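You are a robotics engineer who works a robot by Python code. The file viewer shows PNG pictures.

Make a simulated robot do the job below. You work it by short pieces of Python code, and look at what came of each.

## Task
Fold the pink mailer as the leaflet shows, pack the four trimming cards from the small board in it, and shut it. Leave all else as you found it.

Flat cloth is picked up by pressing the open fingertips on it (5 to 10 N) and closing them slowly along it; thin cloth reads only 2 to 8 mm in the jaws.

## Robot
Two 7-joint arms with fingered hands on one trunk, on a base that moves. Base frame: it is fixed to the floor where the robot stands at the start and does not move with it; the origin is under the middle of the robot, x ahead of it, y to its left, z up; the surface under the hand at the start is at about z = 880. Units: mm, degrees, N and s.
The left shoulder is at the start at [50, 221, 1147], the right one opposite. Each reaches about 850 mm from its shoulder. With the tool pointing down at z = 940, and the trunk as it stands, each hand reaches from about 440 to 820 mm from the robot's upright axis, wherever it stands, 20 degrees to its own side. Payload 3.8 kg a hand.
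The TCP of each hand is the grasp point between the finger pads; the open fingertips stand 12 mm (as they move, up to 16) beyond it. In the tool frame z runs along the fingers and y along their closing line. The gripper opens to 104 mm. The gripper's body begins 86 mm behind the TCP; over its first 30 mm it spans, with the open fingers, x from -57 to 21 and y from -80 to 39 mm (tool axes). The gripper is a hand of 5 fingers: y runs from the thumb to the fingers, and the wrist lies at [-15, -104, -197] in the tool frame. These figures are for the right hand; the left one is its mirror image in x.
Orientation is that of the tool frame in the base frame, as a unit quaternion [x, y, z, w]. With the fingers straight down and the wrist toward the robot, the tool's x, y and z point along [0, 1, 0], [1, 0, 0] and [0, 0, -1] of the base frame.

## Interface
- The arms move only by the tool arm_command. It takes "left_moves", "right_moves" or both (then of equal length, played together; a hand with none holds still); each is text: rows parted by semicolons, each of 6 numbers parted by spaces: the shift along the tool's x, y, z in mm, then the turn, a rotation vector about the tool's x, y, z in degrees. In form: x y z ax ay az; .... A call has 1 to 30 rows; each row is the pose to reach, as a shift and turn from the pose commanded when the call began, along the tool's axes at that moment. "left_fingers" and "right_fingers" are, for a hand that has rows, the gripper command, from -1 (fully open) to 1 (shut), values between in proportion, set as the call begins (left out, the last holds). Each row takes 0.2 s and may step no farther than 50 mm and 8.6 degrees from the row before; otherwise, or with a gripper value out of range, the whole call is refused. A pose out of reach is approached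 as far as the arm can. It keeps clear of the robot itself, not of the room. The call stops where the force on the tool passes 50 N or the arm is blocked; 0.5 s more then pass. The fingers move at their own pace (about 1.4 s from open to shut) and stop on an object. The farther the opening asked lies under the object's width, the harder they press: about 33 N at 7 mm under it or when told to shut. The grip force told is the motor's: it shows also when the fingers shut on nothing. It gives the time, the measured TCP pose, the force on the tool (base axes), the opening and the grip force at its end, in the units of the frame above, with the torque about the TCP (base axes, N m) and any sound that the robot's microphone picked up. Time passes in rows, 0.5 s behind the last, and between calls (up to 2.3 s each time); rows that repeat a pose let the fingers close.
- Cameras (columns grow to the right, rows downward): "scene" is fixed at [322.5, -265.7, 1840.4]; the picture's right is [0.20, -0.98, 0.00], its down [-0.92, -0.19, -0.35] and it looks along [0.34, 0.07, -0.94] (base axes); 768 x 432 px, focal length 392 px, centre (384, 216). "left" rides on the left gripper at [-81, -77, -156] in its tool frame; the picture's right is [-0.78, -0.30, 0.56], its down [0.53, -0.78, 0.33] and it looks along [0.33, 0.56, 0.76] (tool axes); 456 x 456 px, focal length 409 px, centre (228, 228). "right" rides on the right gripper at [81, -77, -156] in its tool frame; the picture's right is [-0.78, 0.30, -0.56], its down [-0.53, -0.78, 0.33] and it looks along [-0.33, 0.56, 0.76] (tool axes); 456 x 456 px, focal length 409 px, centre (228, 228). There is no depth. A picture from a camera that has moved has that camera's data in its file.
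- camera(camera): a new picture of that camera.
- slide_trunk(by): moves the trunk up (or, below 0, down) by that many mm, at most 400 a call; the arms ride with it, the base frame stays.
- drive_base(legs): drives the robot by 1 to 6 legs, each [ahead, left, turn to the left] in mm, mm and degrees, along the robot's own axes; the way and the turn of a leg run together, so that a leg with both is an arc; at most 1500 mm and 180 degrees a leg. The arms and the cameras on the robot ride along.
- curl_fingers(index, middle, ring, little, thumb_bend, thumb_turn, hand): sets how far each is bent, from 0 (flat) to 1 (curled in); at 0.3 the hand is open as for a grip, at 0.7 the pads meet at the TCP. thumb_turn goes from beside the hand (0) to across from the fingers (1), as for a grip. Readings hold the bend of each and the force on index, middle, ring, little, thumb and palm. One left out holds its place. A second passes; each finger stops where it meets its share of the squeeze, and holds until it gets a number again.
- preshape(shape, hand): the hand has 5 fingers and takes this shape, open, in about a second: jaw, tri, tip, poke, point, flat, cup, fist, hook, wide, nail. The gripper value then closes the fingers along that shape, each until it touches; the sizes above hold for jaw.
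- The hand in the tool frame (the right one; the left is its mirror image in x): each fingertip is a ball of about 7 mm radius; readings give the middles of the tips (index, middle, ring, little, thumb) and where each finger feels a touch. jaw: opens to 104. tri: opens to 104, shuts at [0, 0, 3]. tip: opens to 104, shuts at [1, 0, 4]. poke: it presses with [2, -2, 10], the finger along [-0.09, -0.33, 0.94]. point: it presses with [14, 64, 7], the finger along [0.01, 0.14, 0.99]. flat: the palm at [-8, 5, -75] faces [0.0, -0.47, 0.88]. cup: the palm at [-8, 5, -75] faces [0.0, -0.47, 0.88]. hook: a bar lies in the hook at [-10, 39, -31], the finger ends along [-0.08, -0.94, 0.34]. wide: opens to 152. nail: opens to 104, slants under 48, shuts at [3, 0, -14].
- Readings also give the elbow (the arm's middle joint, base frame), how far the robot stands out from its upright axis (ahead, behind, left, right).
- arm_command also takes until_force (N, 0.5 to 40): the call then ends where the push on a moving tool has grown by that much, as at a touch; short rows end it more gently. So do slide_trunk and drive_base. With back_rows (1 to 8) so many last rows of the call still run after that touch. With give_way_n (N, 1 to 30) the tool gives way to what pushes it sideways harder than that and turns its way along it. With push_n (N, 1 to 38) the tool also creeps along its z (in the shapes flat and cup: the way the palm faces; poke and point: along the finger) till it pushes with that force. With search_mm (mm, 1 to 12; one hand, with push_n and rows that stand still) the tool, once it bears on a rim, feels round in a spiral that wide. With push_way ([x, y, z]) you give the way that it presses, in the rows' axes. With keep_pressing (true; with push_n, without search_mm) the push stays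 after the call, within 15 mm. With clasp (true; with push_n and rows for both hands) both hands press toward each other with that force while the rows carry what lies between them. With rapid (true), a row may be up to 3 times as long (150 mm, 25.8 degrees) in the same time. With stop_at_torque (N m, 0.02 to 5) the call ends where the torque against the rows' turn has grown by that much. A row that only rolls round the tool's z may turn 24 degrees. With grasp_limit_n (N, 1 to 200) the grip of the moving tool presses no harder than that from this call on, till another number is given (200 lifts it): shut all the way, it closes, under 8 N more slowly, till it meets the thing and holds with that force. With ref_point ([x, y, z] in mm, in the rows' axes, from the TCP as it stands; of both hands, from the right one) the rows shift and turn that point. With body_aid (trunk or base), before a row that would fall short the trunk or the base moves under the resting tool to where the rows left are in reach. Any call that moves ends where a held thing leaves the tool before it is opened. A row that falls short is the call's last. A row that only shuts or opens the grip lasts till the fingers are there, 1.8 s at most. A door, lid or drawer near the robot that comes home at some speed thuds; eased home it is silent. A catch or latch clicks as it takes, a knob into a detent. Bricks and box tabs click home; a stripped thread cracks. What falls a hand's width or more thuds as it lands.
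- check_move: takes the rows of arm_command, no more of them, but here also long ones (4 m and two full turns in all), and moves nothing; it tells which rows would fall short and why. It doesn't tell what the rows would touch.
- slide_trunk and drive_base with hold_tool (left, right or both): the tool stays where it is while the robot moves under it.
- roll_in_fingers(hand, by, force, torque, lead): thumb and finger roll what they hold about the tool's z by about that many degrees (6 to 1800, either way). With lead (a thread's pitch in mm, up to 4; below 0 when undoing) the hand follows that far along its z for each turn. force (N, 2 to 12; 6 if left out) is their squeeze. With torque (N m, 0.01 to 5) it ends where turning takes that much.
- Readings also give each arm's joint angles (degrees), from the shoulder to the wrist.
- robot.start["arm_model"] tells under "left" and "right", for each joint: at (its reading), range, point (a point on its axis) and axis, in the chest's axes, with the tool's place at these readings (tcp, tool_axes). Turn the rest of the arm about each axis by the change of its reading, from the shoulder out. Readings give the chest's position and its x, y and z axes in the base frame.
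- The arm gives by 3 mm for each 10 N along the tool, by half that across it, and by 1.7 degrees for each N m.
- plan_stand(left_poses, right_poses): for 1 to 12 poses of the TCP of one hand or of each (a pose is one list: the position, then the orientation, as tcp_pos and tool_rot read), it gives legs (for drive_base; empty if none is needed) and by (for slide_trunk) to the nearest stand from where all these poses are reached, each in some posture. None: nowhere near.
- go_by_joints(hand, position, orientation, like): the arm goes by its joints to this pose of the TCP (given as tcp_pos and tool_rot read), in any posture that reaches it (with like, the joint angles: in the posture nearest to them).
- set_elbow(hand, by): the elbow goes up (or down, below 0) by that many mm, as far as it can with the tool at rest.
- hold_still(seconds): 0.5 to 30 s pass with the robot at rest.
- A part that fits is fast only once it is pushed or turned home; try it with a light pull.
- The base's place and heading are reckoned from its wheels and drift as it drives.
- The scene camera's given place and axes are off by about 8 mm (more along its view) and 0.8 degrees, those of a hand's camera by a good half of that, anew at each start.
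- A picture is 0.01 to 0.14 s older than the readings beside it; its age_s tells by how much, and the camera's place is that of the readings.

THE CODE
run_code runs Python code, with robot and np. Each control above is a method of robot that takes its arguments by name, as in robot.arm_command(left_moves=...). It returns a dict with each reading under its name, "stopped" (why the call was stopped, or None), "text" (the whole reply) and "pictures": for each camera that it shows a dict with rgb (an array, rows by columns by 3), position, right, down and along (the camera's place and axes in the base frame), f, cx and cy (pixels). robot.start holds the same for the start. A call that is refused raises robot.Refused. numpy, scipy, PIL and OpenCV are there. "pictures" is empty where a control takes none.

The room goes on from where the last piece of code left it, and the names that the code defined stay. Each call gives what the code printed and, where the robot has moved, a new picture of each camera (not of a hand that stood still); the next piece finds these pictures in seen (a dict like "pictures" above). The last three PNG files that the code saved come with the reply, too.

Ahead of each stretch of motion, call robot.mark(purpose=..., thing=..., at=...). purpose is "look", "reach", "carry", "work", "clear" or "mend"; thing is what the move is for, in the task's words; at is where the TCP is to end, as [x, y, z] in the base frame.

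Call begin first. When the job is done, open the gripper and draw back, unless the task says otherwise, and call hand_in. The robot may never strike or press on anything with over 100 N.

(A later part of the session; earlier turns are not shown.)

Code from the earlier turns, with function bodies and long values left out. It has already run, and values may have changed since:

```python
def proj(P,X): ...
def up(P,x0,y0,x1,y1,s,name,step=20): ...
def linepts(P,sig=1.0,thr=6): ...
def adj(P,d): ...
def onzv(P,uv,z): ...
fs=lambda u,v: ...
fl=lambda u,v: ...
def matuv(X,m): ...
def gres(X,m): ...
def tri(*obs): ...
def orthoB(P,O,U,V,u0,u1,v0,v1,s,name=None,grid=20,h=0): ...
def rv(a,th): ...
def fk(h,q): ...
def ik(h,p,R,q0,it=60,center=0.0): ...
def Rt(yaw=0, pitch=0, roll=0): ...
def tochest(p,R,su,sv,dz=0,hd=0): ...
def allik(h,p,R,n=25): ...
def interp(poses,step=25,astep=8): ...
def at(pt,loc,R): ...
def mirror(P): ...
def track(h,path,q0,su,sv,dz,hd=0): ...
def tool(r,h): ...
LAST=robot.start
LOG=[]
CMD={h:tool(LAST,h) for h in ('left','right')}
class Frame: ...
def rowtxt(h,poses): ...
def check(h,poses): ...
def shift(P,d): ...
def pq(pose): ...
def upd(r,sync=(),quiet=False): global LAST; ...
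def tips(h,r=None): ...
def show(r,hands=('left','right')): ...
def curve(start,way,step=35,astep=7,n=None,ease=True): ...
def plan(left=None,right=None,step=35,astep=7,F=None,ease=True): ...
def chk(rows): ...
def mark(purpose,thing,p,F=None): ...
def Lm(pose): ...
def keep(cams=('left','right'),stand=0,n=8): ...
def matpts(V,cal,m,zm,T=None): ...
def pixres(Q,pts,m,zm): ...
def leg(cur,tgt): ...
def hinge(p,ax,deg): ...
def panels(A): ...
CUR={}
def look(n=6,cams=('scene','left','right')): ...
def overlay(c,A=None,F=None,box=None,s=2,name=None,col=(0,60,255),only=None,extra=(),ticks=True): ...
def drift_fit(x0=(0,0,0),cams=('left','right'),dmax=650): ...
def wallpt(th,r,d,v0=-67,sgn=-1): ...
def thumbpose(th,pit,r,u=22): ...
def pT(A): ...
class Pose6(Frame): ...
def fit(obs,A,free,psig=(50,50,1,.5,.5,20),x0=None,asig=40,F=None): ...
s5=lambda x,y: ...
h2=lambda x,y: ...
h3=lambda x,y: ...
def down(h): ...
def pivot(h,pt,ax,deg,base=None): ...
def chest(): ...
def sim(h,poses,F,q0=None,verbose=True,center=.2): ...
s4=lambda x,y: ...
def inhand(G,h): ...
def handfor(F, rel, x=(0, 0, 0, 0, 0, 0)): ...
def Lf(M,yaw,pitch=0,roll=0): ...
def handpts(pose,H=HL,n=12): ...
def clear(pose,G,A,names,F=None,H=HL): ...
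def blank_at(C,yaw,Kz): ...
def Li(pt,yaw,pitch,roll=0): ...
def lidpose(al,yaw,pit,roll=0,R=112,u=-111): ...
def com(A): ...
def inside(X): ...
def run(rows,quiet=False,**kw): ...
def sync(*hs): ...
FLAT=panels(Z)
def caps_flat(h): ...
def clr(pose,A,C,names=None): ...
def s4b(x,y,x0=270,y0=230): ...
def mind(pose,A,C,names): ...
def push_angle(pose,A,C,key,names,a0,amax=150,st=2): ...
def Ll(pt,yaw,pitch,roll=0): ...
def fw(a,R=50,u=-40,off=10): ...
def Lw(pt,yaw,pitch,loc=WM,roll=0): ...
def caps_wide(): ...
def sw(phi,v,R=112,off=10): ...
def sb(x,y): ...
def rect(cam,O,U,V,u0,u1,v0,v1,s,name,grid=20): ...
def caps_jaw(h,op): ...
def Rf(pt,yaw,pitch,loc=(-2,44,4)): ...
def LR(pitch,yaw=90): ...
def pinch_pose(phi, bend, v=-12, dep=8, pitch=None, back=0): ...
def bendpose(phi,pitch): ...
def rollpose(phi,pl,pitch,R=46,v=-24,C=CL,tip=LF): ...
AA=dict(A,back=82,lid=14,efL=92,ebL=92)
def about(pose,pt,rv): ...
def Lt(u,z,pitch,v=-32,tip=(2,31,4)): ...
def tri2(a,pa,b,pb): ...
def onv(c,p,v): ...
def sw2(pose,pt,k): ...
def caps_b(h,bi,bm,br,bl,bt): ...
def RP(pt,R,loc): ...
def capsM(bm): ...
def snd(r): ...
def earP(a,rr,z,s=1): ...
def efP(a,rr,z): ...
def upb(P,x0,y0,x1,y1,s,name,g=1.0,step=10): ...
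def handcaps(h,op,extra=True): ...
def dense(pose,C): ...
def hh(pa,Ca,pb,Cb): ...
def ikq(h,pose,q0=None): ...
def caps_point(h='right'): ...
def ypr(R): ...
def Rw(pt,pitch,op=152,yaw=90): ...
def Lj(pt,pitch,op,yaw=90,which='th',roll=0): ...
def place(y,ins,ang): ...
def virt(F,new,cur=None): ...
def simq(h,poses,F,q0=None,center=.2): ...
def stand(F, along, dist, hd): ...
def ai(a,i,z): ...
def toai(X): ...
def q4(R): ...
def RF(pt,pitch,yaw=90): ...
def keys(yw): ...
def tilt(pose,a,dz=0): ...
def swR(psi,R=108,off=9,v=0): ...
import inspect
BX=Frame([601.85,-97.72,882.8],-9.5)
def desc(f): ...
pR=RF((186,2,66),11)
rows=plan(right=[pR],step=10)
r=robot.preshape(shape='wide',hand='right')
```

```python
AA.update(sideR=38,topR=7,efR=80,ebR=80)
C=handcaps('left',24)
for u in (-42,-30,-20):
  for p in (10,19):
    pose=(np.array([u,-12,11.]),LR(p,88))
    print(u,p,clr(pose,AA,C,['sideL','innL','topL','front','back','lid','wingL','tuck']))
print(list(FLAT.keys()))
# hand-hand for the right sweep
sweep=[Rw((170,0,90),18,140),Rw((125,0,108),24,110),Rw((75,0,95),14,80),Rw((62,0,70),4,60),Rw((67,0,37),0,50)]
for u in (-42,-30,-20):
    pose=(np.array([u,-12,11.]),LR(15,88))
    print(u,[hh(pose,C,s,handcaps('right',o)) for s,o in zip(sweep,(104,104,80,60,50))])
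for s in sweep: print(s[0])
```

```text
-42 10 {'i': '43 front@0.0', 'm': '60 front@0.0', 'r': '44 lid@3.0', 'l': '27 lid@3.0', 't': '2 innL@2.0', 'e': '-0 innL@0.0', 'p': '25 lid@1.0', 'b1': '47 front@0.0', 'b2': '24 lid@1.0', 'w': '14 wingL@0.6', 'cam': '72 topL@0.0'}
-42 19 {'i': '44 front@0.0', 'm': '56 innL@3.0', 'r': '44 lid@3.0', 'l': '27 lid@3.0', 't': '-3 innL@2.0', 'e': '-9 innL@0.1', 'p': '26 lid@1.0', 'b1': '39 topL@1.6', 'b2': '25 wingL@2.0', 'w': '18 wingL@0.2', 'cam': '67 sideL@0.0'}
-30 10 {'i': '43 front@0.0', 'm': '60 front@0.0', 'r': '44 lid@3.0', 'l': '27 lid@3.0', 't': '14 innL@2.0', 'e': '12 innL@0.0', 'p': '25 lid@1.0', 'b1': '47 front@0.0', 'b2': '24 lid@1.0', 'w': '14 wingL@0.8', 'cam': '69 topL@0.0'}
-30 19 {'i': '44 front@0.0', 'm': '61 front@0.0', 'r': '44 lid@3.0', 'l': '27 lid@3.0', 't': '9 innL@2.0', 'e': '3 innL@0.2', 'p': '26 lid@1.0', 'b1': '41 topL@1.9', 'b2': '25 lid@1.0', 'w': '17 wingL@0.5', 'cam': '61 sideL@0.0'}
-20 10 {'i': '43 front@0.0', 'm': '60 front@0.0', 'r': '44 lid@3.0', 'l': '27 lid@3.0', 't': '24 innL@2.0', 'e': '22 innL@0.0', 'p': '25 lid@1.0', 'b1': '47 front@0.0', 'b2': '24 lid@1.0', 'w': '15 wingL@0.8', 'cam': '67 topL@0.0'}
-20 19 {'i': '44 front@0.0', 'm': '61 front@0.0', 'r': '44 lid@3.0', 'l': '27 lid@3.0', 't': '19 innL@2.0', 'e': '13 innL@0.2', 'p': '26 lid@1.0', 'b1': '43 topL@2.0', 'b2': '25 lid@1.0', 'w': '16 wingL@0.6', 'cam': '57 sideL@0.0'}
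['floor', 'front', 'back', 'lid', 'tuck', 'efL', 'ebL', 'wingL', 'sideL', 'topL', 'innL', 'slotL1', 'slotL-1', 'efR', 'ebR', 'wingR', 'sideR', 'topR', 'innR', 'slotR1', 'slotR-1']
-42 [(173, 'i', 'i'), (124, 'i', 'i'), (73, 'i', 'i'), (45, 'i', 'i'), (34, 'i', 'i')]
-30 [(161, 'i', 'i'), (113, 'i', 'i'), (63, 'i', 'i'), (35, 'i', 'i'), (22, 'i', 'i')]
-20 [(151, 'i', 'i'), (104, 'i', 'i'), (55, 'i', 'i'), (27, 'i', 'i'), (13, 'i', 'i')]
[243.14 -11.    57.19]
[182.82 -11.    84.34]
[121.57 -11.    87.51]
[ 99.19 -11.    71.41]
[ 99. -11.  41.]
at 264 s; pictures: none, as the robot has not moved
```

```python
cL=BX.invp(CMD['left']); cR=BX.invp(CMD['right'])
wl=[(np.array([105,-13.5,60.]),cL[1]),(np.array([98,-13.5,88.]),LR(16,88)),(np.array([55,-13,94.]),LR(14,88)),(np.array([-10,-12,70.]),LR(11,88)),(np.array([-37,-12,34.]),LR(10,88))]
wr=[(cR[0]+np.array([0,0,-9.]),Rt(90,10))]
rows=plan(left=wl,right=wr,step=30)
# right: finish its small move in the first 3 rows
n=len(rows['left']); rr=plan(right=wr,step=4)['right']; rows['right']=(list(rr)+[rr[-1]]*n)[:n]
chk(rows)
C=handcaps('left',24)
for p in rows['left']:
    q=BX.invp(p); print(q[0].round(), mind(q,AA,C,['sideL','innL','topL','front','back','lid','wingL','wingR','tuck','efR','ebR']))
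```

```text
9 rows: every row is in reach
[105. -13.  40.] (-4.0, {'i': '-0 efR@0.0', 'm': '3 efR@0.0', 'r': '-2 ebR@0.0', 'l': '-4 ebR@0.0', 't': '20 efR@0.0', 'e': '49 front@0.0', 'p': '23 lid@1.0', 'b1': '47 efR@0.0', 'b2': '22 lid@1.0', 'w': '20 tuck@1.0', 'cam': '84 front@0.0'})
[104. -14.  68.] (8.0, {'i': '8 efR@0.0', 'm': '14 efR@0.0', 'r': '12 ebR@0.0', 'l': '19 ebR@0.0', 't': '22 efR@0.0', 'e': '63 lid@1.0', 'p': '20 lid@1.0', 'b1': '49 tuck@2.0', 'b2': '19 lid@1.0', 'w': '16 tuck@1.0', 'cam': '83 tuck@1.0'})
[ 92. -13.  90.] (13.0, {'i': '26 efR@0.0', 'm': '34 efR@0.0', 'r': '32 ebR@0.0', 'l': '19 wingR@3.0', 't': '40 efR@0.0', 'e': '60 lid@1.0', 'p': '17 lid@1.0', 'b1': '46 tuck@2.0', 'b2': '16 tuck@1.0', 'w': '13 tuck@1.0', 'cam': '79 tuck@1.0'})
[ 64. -13.  94.] (13.0, {'i': '39 efR@0.0', 'm': '46 efR@0.0', 'r': '35 lid@3.0', 'l': '18 lid@3.0', 't': '57 front@0.0', 'e': '59 lid@1.0', 'p': '16 lid@1.0', 'b1': '45 tuck@2.0', 'b2': '15 tuck@1.0', 'w': '13 tuck@0.9', 'cam': '79 tuck@1.0'})
[ 37. -13.  92.] (13.0, {'i': '55 efR@1.0', 'm': '53 lid@3.0', 'r': '35 lid@3.0', 'l': '18 lid@3.0', 't': '57 front@0.0', 'e': '59 lid@1.0', 'p': '16 lid@1.0', 'b1': '45 tuck@2.0', 'b2': '15 tuck@1.0', 'w': '13 tuck@0.6', 'cam': '80 tuck@1.0'})
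[ 11. -12.  82.] (15.0, {'i': '52 front@0.0', 'm': '53 lid@3.0', 'r': '36 lid@3.0', 'l': '19 lid@3.0', 't': '55 front@0.0', 'e': '60 lid@1.0', 'p': '17 lid@1.0', 'b1': '45 tuck@2.0', 'b2': '16 tuck@1.0', 'w': '15 tuck@0.5', 'cam': '84 tuck@1.0'})
[-13. -12.  68.] (17.0, {'i': '50 front@0.0', 'm': '55 lid@3.0', 'r': '37 lid@3.0', 'l': '20 lid@3.0', 't': '45 innL@1.4', 'e': '58 topL@0.0', 'p': '18 lid@1.0', 'b1': '47 tuck@2.0', 'b2': '17 lid@1.0', 'w': '18 tuck@0.2', 'cam': '91 tuck@1.0'})
[-30. -12.  46.] (19.0, {'i': '47 front@0.0', 'm': '57 lid@3.0', 'r': '40 lid@3.0', 'l': '23 lid@3.0', 't': '21 innL@1.8', 'e': '31 topL@0.0', 'p': '21 lid@1.0', 'b1': '49 lid@2.0', 'b2': '19 lid@1.0', 'w': '21 wingL@0.1', 'cam': '89 wingL@1.0'})
[-37. -12.  34.] (10.0, {'i': '46 front@0.0', 'm': '59 lid@3.0', 'r': '41 lid@3.0', 'l': '24 lid@3.0', 't': '10 innL@1.9', 'e': '18 topL@0.0', 'p': '22 lid@1.0', 'b1': '51 lid@2.0', 'b2': '21 lid@1.0', 'w': '18 wingL@0.2', 'cam': '85 wingL@1.0'})
at 264 s; pictures: scene
```

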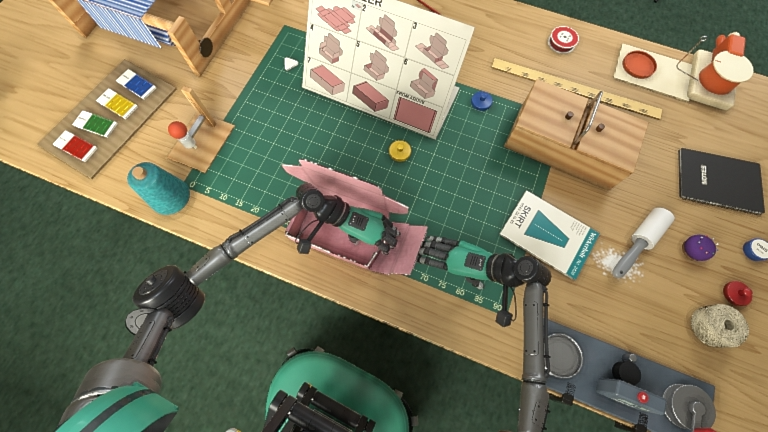

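```python
mark('reach','floor of the pink mailer (hold it down)',wl[-1][0])
r=run(rows,left_fingers=1-2*24/152); snd(r)
look()
overlay('scene',dict(AA,sideR=30,topR=5),BX,box=(250,130,500,300),s=4,name='a.png')
overlay('left',dict(AA,sideR=30,topR=5),BX,s=2,name='b.png')
overlay('right',dict(AA,sideR=30,topR=5),BX,s=2,name='c.png')
```

```text
t 265.9 stopped: None | chest z 1255.3 | robot [44.3, -128.6, -14.6]
  left tcp(box) [-38.6 -12.1  32. ] err [-1.6 -0.1 -2. ] 0.8 F(box) [0.5 0.3 0.4] T [-0.01 -0.   -0.02] open 23.1 ff [0.1, 0.1, 0.1, 0.0, 0.0, 0.0]
     q [45, 44, -41, 74, 101, -74, -74] tips [[-18, -18, 31], [-20, 0, 31], [-20, 16, 34], [-21, 32, 48], [-57, -13, 26]]
  right tcp(box) [284.4  -8.5  20.5] err [-0.1 -0.2  0.3] 0.4 F(box) [-0.3  0.  -0.5] T [ 0.03 -0.    0.  ] open 151.6 ff [0.0, 0.2, 0.0, 0.0, 0.0, 0.1]
     q [59, 27, -55, 54, 102, -77, -83] tips [[206, -15, 50], [204, 2, 47], [205, 19, 52], [214, 37, 72], [369, -8, 21]]
at 266 s; pictures: scene, right, left, a.png, b.png, c.png
```

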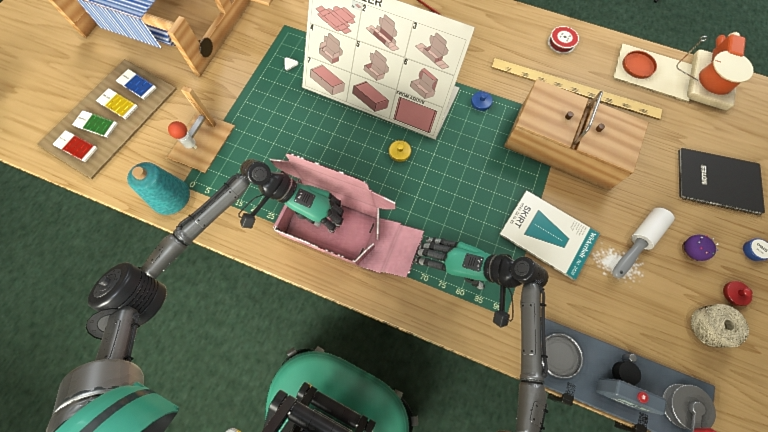

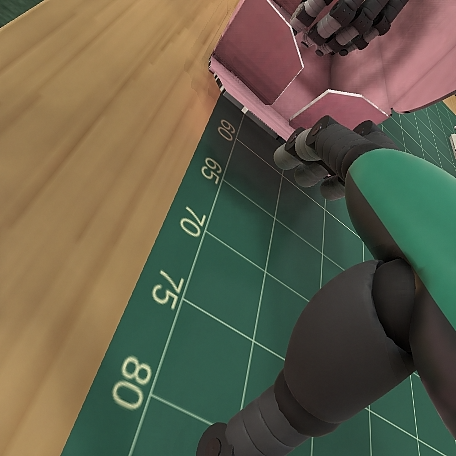

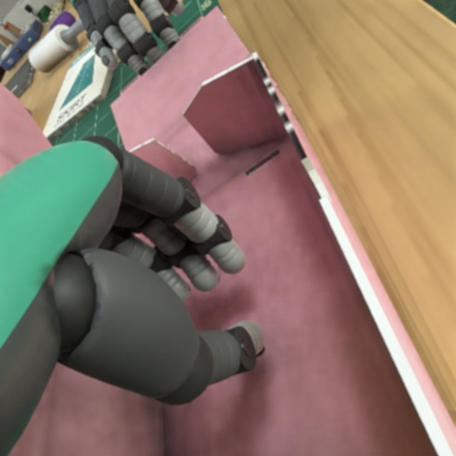

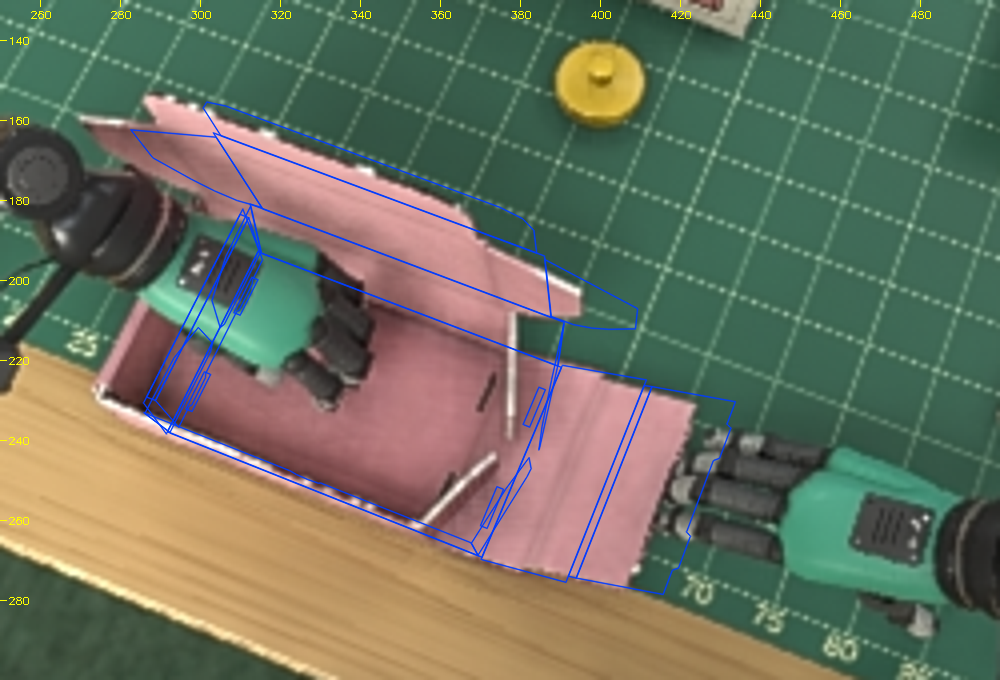

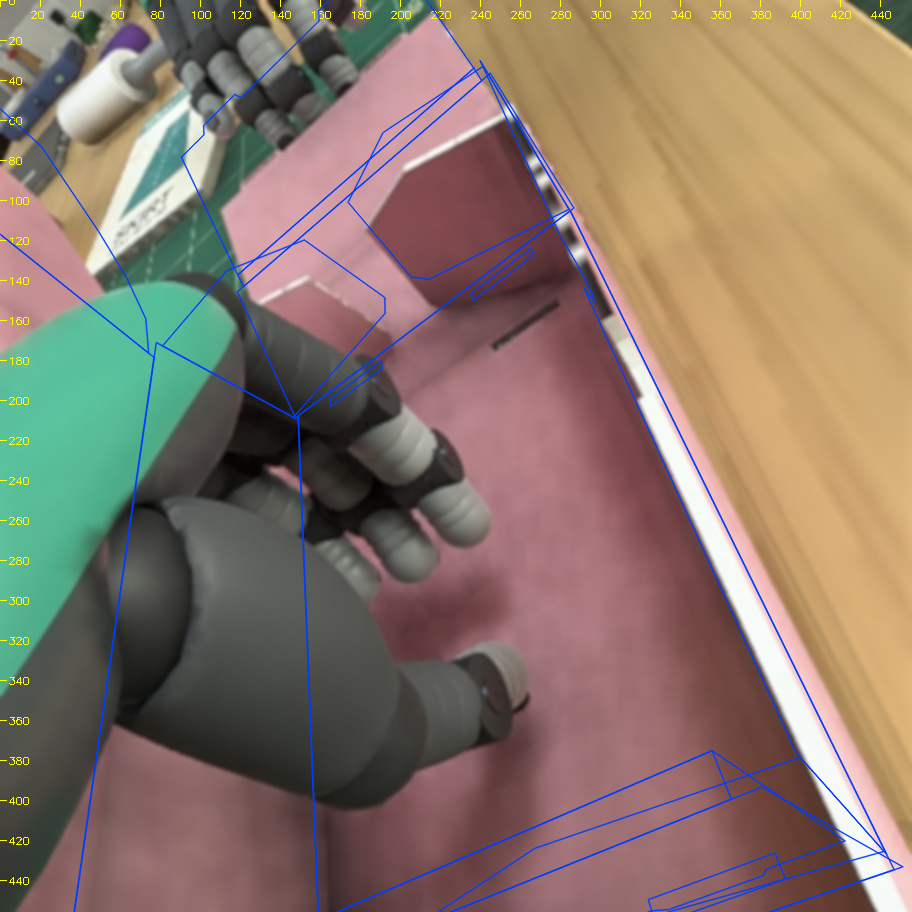

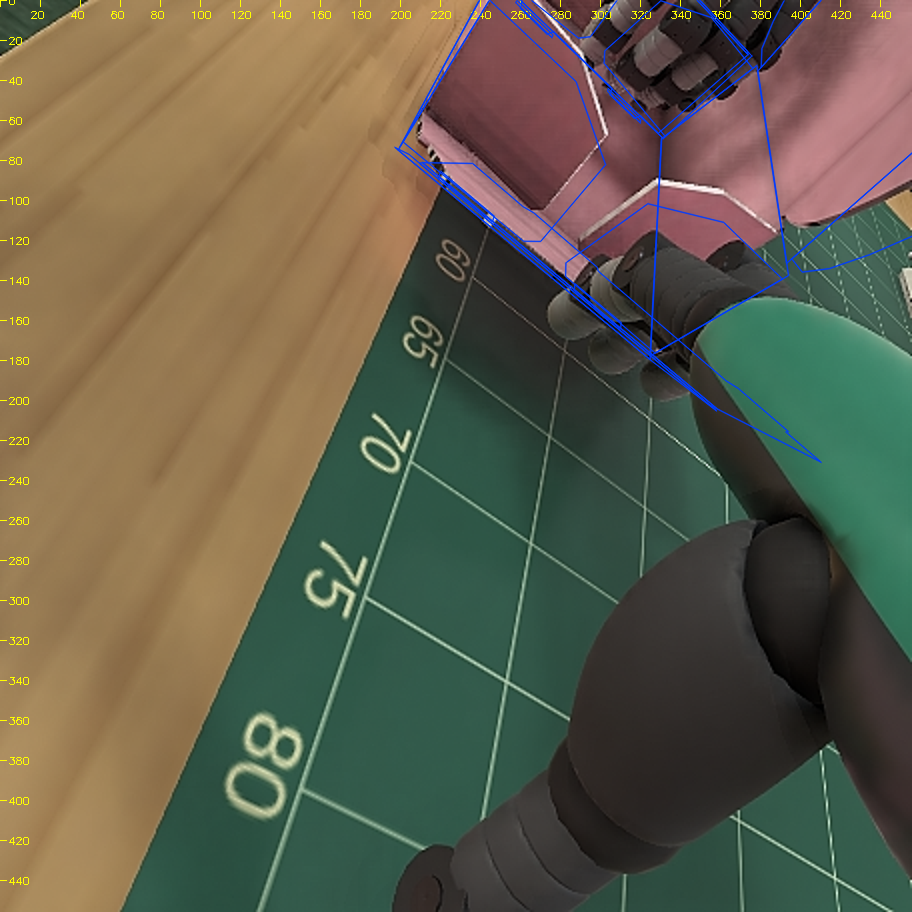

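```python
upb(CUR['left'],90,0,320,230,4,'a.png',g=1.0)
upb(CUR['right'],190,0,420,200,4,'b.png',g=1.0)
upb(CUR['scene'],340,190,450,290,8,'c.png',g=1.0)
for k in ['efR','ebR','sideR','innR','slotR1','slotR-1','wingR','tuck','front','lid']: print(k,np.array(FLAT[k]).tolist())
```

```text
efR [[105.5, -69.5, 0.0], [163.0, -69.5, 0.0], [168.0, -74.0, 0.0], [168.0, -112.0, 0.0], [143.0, -126.5, 0.0], [105.5, -128.0, 0.0]]
ebR [[105.5, 69.5, 0.0], [163.0, 69.5, 0.0], [168.0, 74.0, 0.0], [168.0, 112.0, 0.0], [143.0, 126.5, 0.0], [105.5, 128.0, 0.0]]
sideR [[108.0, -68.5, 0.0], [172.0, -68.5, 0.0], [172.0, 68.5, 0.0], [108.0, 68.5, 0.0]]
innR [[178.0, -64.5, 0.0], [240.0, -62.0, 0.0], [240.0, -47.0, 0.0], [243.5, -45.0, 0.0], [243.5, -25.0, 0.0], [240.0, -23.0, 0.0], [240.0, 23.0, 0.0], [243.5, 25.0, 0.0], [243.5, 45.0, 0.0], [240.0, 47.0, 0.0], [240.0, 62.0, 0.0], [178.0, 64.5, 0.0]]
slotR1 [[99.5, 22.0, 0.0], [104.0, 22.0, 0.0], [104.0, 49.0, 0.0], [99.5, 49.0, 0.0]]
slotR-1 [[99.5, -22.0, 0.0], [104.0, -22.0, 0.0], [104.0, -49.0, 0.0], [99.5, -49.0, 0.0]]
wingR [[97.0, 133.0, 0.0], [112.0, 137.0, 0.0], [124.0, 148.0, 0.0], [135.0, 163.0, 0.0], [151.5, 191.0, 0.0], [151.5, 236.0, 0.0], [97.0, 254.0, 0.0]]
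tuck [[-92.5, 260.5, 0.0], [-92.5, 300.0, 0.0], [-87.0, 313.0, 0.0], [-75.0, 318.0, 0.0], [75.0, 318.0, 0.0], [87.0, 313.0, 0.0], [92.5, 300.0, 0.0], [92.5, 260.5, 0.0]]
front [[-105.5, -67.0, 0.0], [-105.5, -130.0, 0.0], [-10.0, -130.0, 0.0], [-7.0, -123.0, 0.0], [0.0, -120.0, 0.0], [7.0, -123.0, 0.0], [10.0, -130.0, 0.0], [105.5, -130.0, 0.0], [105.5, -67.0, 0.0]]
lid [[-97.0, 130.5, 0.0], [-97.0, 260.5, 0.0], [97.0, 260.5, 0.0], [97.0, 130.5, 0.0]]
at 266 s; pictures: a.png, b.png, c.png
```

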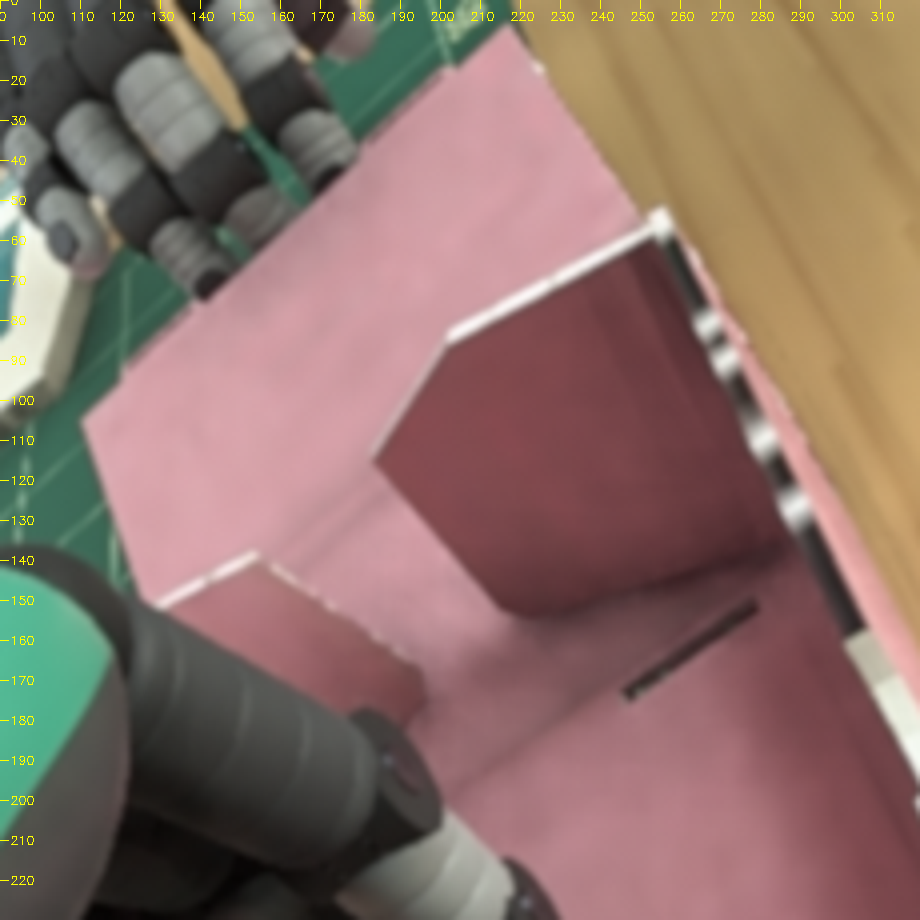

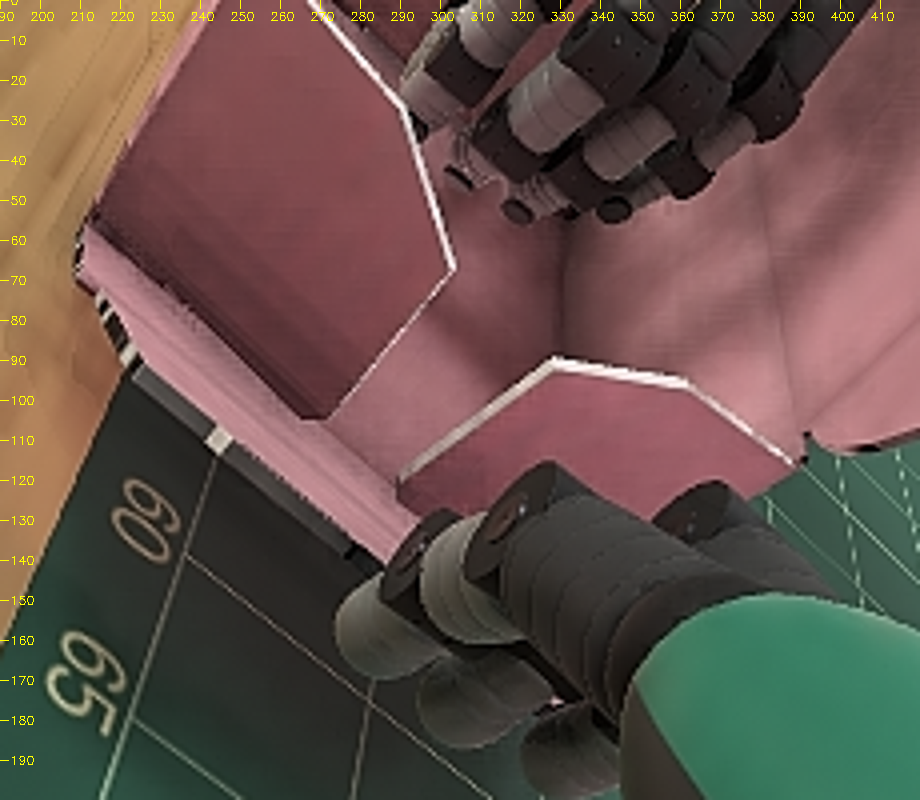

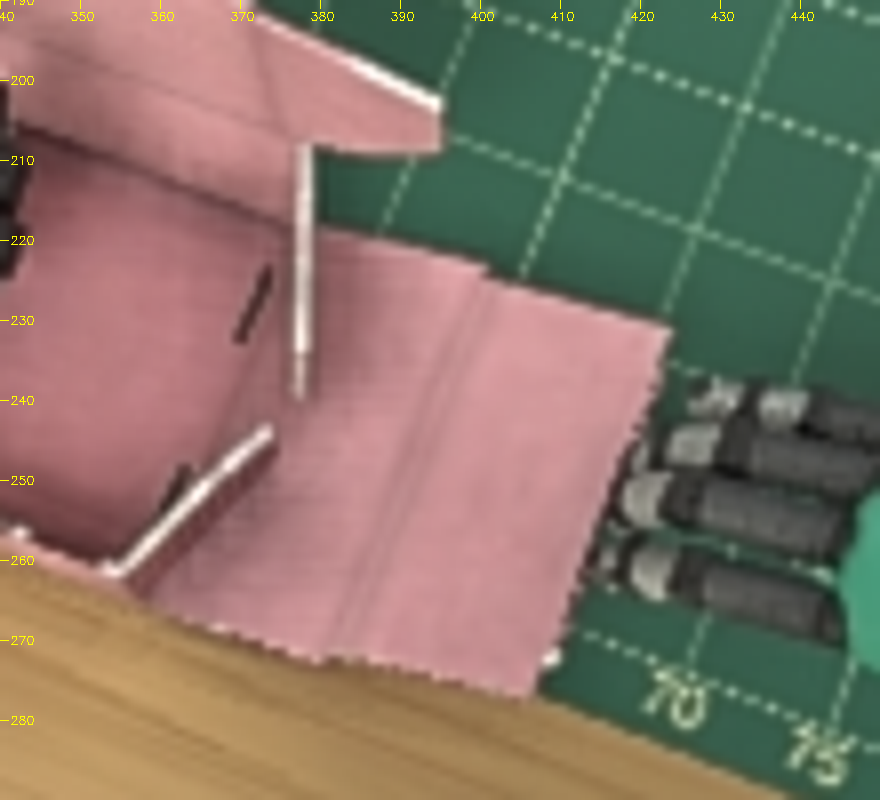

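```python
L_,R_,S_=CUR['left'],CUR['right'],CUR['scene']
obs=[('left',(201.5,84.5),'efR',(143,-126.5,-1.2)),('left',(183,115),'efR',(168,-112,-1.2)),('left',(255,55),'efR',(105.5,-128,-1.2)),
('left',(279,151),'floor',(101.75,-49)),('left',(246.5,174),'floor',(101.75,-22)),('left',(217.5,6.5),'innR',(240,-62)),('left',(110,105.5),'innR',(240,62)),('left',(154,139),'ebR',(143,126.5,-1.2)),
('right',(291,27),'efR',(143,-126.5,-1.2)),('right',(303,67),'efR',(168,-112,-1.2)),('right',(328.5,90.5),'ebR',(168,112,-1.2)),('right',(362,96),'ebR',(143,126.5,-1.2)),('right',(390,116),'ebR',(105.5,128,-1.2)),
('right',(223,92),'innR',(240,-62,-1.2)),('right',(244,111),'innR',(243.5,-45,-1.2)),
('scene',(424,231),'innR',(240,62)),('scene',(406,277),'innR',(240,-62)),('scene',(378,208),'ebR',(105.5,128,-1.2)),('scene',(354,262),'efR',(105.5,-128,-1.2))]
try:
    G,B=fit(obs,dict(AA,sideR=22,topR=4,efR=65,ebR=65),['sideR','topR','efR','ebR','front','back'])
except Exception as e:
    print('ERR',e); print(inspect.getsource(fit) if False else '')
print(G.O,G.ang,BX.inv(G.O),B)
print(LAST['right_touch'],LAST['right_finger forces'])
```

```text
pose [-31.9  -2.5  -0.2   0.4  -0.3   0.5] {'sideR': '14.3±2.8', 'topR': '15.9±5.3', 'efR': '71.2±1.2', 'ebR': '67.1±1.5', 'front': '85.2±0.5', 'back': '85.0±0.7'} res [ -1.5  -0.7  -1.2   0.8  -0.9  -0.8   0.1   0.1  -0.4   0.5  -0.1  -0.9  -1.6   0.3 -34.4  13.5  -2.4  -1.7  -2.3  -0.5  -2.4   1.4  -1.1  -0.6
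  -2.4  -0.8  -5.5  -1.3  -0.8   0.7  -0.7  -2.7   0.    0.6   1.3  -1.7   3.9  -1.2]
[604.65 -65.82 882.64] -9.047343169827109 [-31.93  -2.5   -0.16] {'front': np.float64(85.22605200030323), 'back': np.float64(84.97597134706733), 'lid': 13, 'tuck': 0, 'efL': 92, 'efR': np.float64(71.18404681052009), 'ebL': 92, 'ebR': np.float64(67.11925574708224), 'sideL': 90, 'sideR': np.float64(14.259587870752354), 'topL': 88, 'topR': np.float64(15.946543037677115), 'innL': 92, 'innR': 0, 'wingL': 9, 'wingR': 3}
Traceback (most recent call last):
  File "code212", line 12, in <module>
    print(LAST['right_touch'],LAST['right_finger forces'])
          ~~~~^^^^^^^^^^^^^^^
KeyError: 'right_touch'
at 266 s; pictures: none, as the robot has not moved
```

```python
obs[7]=('left',(154,139),'ebR',(168,112,-1.2))
G,B=fit(obs,dict(AA,sideR=22,topR=4,efR=65,ebR=65),['sideR','topR','efR','ebR','front','back'])
print(G.O,G.ang,BX.inv(G.O))
BX=Frame([G.O[0],G.O[1],882.8],G.ang); AA=dict(B)
T=pT(AA)
for v in (-20,0,20): print('edge',(T['innR']@np.array([240,v,-1.2,1]))[:3]+np.array([0,0,G.O[2]-882.8]))
print(np.array([BX.inv(t) for t in tips('right')]).round(1))
print(np.array([BX.inv(t) for t in tips('left')]).round(1))
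print(BX.invp(CMD['left'])[0],BX.invp(CMD['right'])[0])
overlay('right',AA,BX,box=(190,0,420,200),s=4,name='b.png')
overlay('left',AA,BX,box=(90,0,320,230),s=4,name='a.png')
```

```text
pose [-32.6  -2.4  -0.4   0.1  -0.2   0.4] {'sideR': '16.8±3.8', 'topR': '11.1±7.3', 'efR': '70.7±1.1', 'ebR': '68.8±1.1', 'front': '84.9±0.5', 'back': '84.3±0.6'} res [-1.4 -0.6 -1.   0.7 -0.8 -0.4  0.3  0.8 -0.2  1.3 -0.5 -0.9 -1.3  0.8 -1.9 -0.5 -2.3 -2.  -2.3 -0.7 -2.   0.2 -0.8 -0.8 -2.4  0.2 -4.9 -1.3 -0.5
  1.  -0.6 -2.7  0.1  0.2  1.2 -2.6  3.2 -1.6]
[604.91 -65.17 882.42] -9.089897740399445 [-32.6   -2.36  -0.38]
edge [229.94 -20.    48.86]
edge [229.94   0.    48.86]
edge [229.94  20.    48.86]
[[238.9 -14.4  49.6]
 [237.    2.9  47. ]
 [237.8  20.1  51.6]
 [246.5  37.6  72.1]
 [401.4  -8.3  20.8]]
[[ 14.4 -15.7  30.8]
 [ 12.9   2.5  31.4]
 [ 13.1  18.   34.4]
 [ 12.2  34.   48.3]
 [-24.3 -10.3  26.2]]
[-4.46 -9.61 34.  ] [317.05  -8.21  20.23]
at 266 s; pictures: b.png, a.png
```

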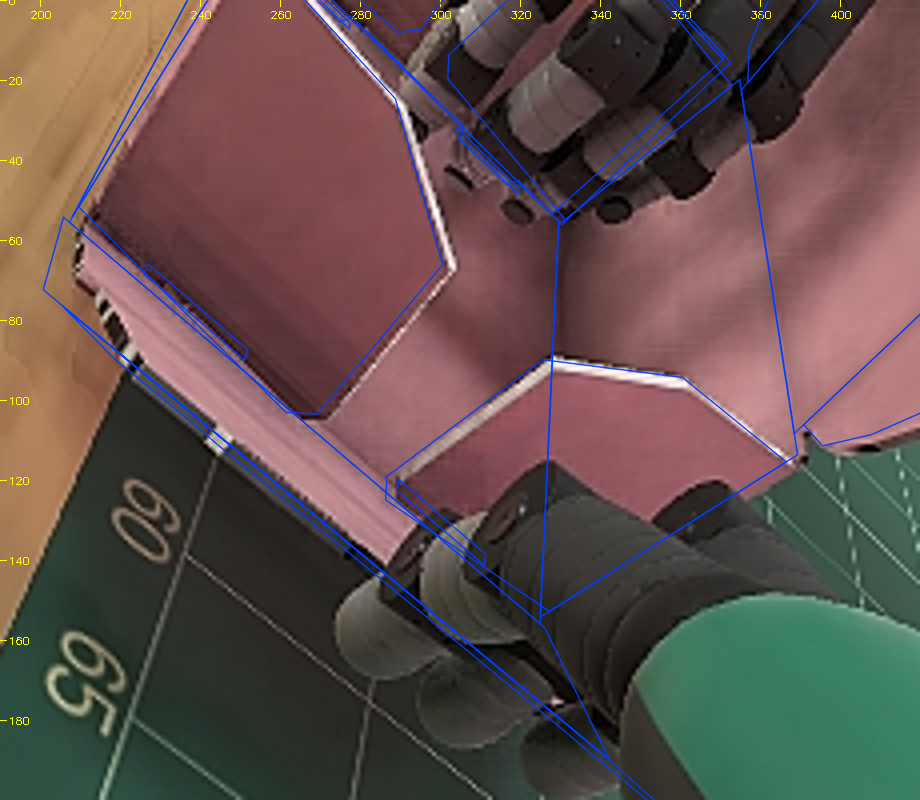

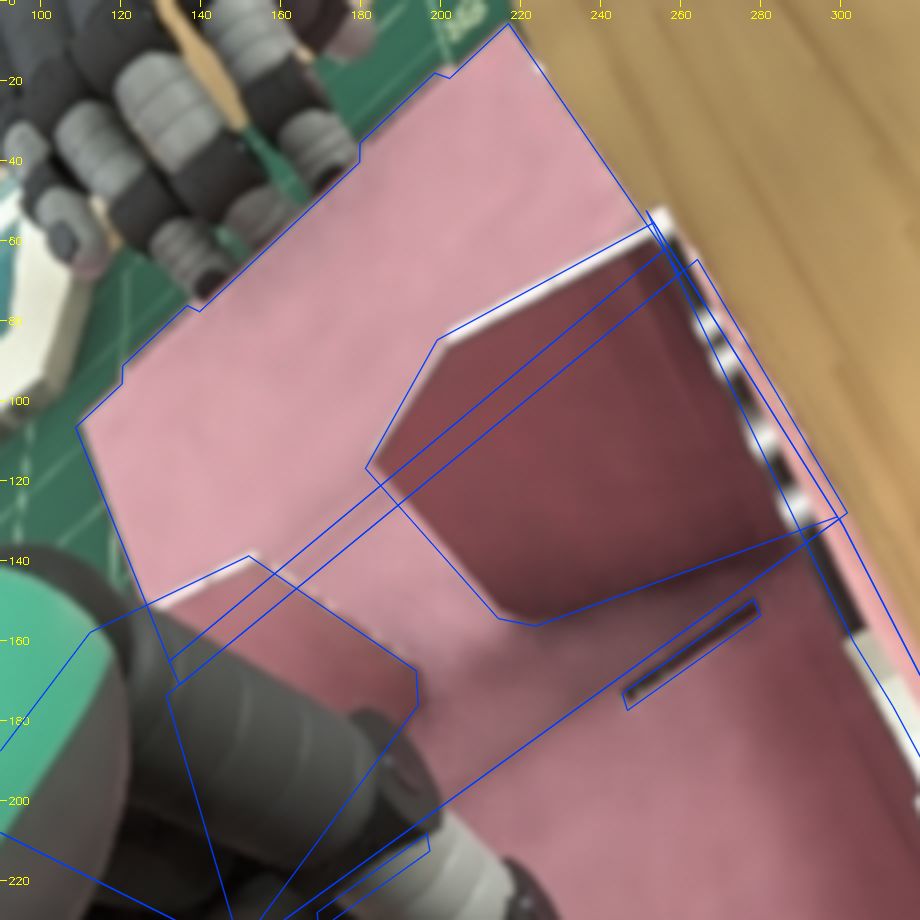

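```python
pA=(np.array([-29,-10,7.]),LR(6,88))
C=handcaps('left',24)
print(clr((pA[0]+np.array([-1.5,0,3]),pA[1]),AA,C,['sideL','innL','topL','front','back','lid','wingL','tuck']))
rows=plan(left=[(np.array([-25,-10,24.]),LR(8,88)),(np.array([-29,-10,15.]),LR(6,88)),pA],step=9)
chk(rows)
mark('work','floor of the pink mailer (hold it down)',pA[0])
r=run(rows); snd(r)
```

```text
{'i': '45 front@0.0', 'm': '58 back@1.0', 'r': '42 lid@3.0', 'l': '25 lid@3.0', 't': '17 innL@2.0', 'e': '15 innL@0.0', 'p': '22 lid@1.0', 'b1': '48 front@0.0', 'b2': '21 lid@1.0', 'w': '13 wingL@0.6', 'cam': '72 topL@0.0'}
6 rows: every row is in reach
t 267.6 stopped: None | chest z 1252.5 | robot [44.3, -128.5, -14.6]
   left_touch [None, None, None, None, [-3.5, -21.7, 11.9]]
   right_touch [None, [-10.9, 89.5, -11.0], None, None, None]
  left tcp(box) [-28.2  -8.8  14.4] err [0.8 1.2 7.4] 0.7 F(box) [-1.8 -0.4 16.1] T [-0.08  0.34 -0.02] open 23.8 ff [0.0, 0.0, 0.0, 0.0, 16.6, 0.0]
     q [45, 45, -42, 72, 98, -75, -76] tips [[-8, -15, 12], [-9, 3, 12], [-9, 19, 15], [-9, 35, 29], [-45, -9, 10]]
  right tcp(box) [317.1 -10.1  19.6] err [ 0.1 -1.9 -0.6] 0.4 F(box) [ 0.8 -0.2  0.3] T [0.01 0.03 0.04] open 151.7 ff [0.0, 0.4, 0.0, 0.0, 0.1, 0.1]
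     q [59, 27, -55, 54, 102, -77, -83] tips [[239, -16, 49], [237, 1, 46], [238, 18, 51], [247, 36, 71], [402, -10, 20]]
at 268 s; pictures: scene, left
```

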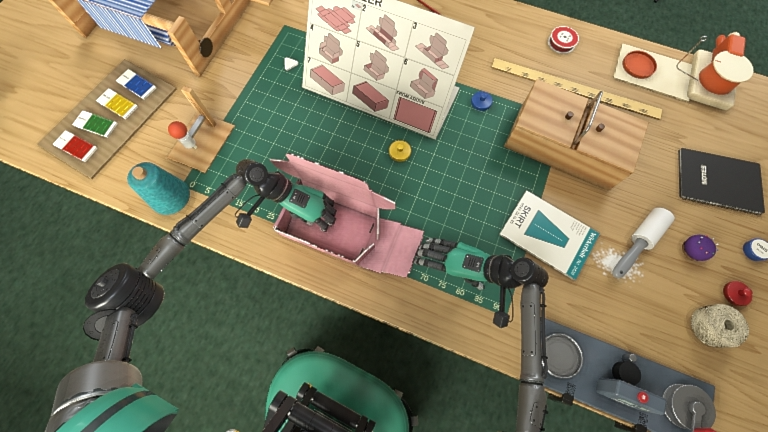

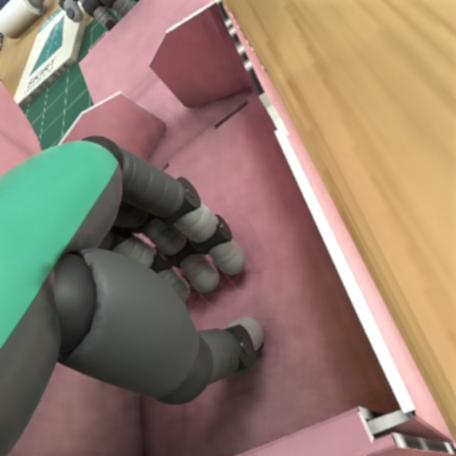

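```python
def Rw2(pt,pitch,op=152,yaw=90):
    loc=np.array([-11,np.interp(op,(0,50,104,152),(7,32,59,83.6)),np.interp(op,(0,104,152),(4,4,-12.8))])
    return RP(pt,Rt(yaw,pitch),loc)
print(LAST['right_fingertips'])
w=[Rw2((240,2,38),7),Rw2((236,2,30),4),Rw2((226,2,34),5),Rw2((212,2,54),9),Rw2((193,2,76),14),Rw2((168,2,92),18)]
rows=plan(right=w,step=14)
chk(rows)
print([BX.invp(p)[0].round().tolist() for p in rows['right']])
```

```text
[[6.1, 81.8, -15.4], [-11.2, 83.3, -12.5], [-28.4, 83.3, -17.1], [-46.0, 78.3, -38.7], [-0.3, -83.2, -14.7]]
9 rows: every row is in reach
[[321.0, -9.0, 16.0], [313.0, -9.0, 12.0], [302.0, -9.0, 18.0], [294.0, -9.0, 27.0], [284.0, -9.0, 35.0], [273.0, -9.0, 42.0], [262.0, -9.0, 48.0], [250.0, -9.0, 52.0], [244.0, -9.0, 54.0]]
at 268 s; pictures: scene
```

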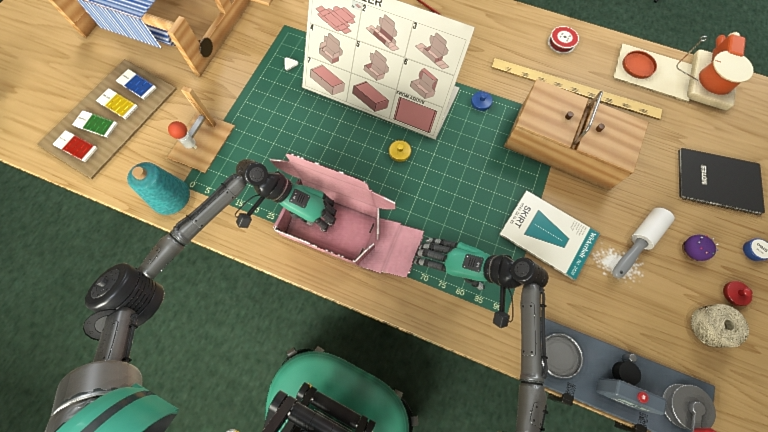

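```python
rows=plan(right=w,step=10)
print([BX.invp(p)[0].round().tolist() for p in rows['right']])
mark('work','right side wall of the pink mailer',w[-1][0])
r=run(rows); snd(r)
look()
overlay('left',dict(AA,sideR=55,topR=12,efR=85,ebR=85),BX,s=2,name='b.png')
overlay('right',dict(AA,sideR=55,topR=12,efR=85,ebR=85),BX,s=2,name='c.png')
upb(CUR['scene'],320,170,450,290,7,'a.png')
```

```text
[[321.0, -9.0, 17.0], [317.0, -9.0, 12.0], [308.0, -9.0, 14.0], [301.0, -9.0, 19.0], [295.0, -9.0, 26.0], [288.0, -9.0, 32.0], [281.0, -9.0, 37.0], [273.0, -9.0, 42.0], [265.0, -9.0, 46.0], [257.0, -9.0, 50.0], [248.0, -9.0, 53.0], [244.0, -9.0, 54.0]]
t 271.3 stopped: None | chest z 1254.8 | robot [44.3, -128.7, -14.6]
   left_touch [None, None, None, None, [-3.8, -14.0, 9.8]]
  left tcp(box) [-29.5  -8.7  11.7] err [-0.5  1.3  4.7] 0.5 F(box) [-2.5  0.5 11.2] T [-0.07  0.24 -0.01] open 23.8 ff [0.0, 0.0, 0.1, 0.1, 12.0, 0.0]
     q [45, 45, -42, 72, 98, -75, -75] tips [[-9, -15, 9], [-11, 4, 10], [-10, 19, 13], [-10, 35, 27], [-42, -10, 9]]
  right tcp(box) [244.1  -9.1  52.9] err [ 0.6 -0.1 -1.1] 0.4 F(box) [0.6 0.3 0.3] T [ 0.   -0.02  0.04] open 151.7 ff [0.1, 0.0, 0.1, 0.1, 0.0, 0.0]
     q [58, 22, -52, 58, 104, -75, -78] tips [[170, -15, 91], [170, 2, 92], [170, 19, 94], [181, 37, 113], [328, -9, 42]]
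at 271 s; pictures: scene, right, b.png, c.png, a.png
```

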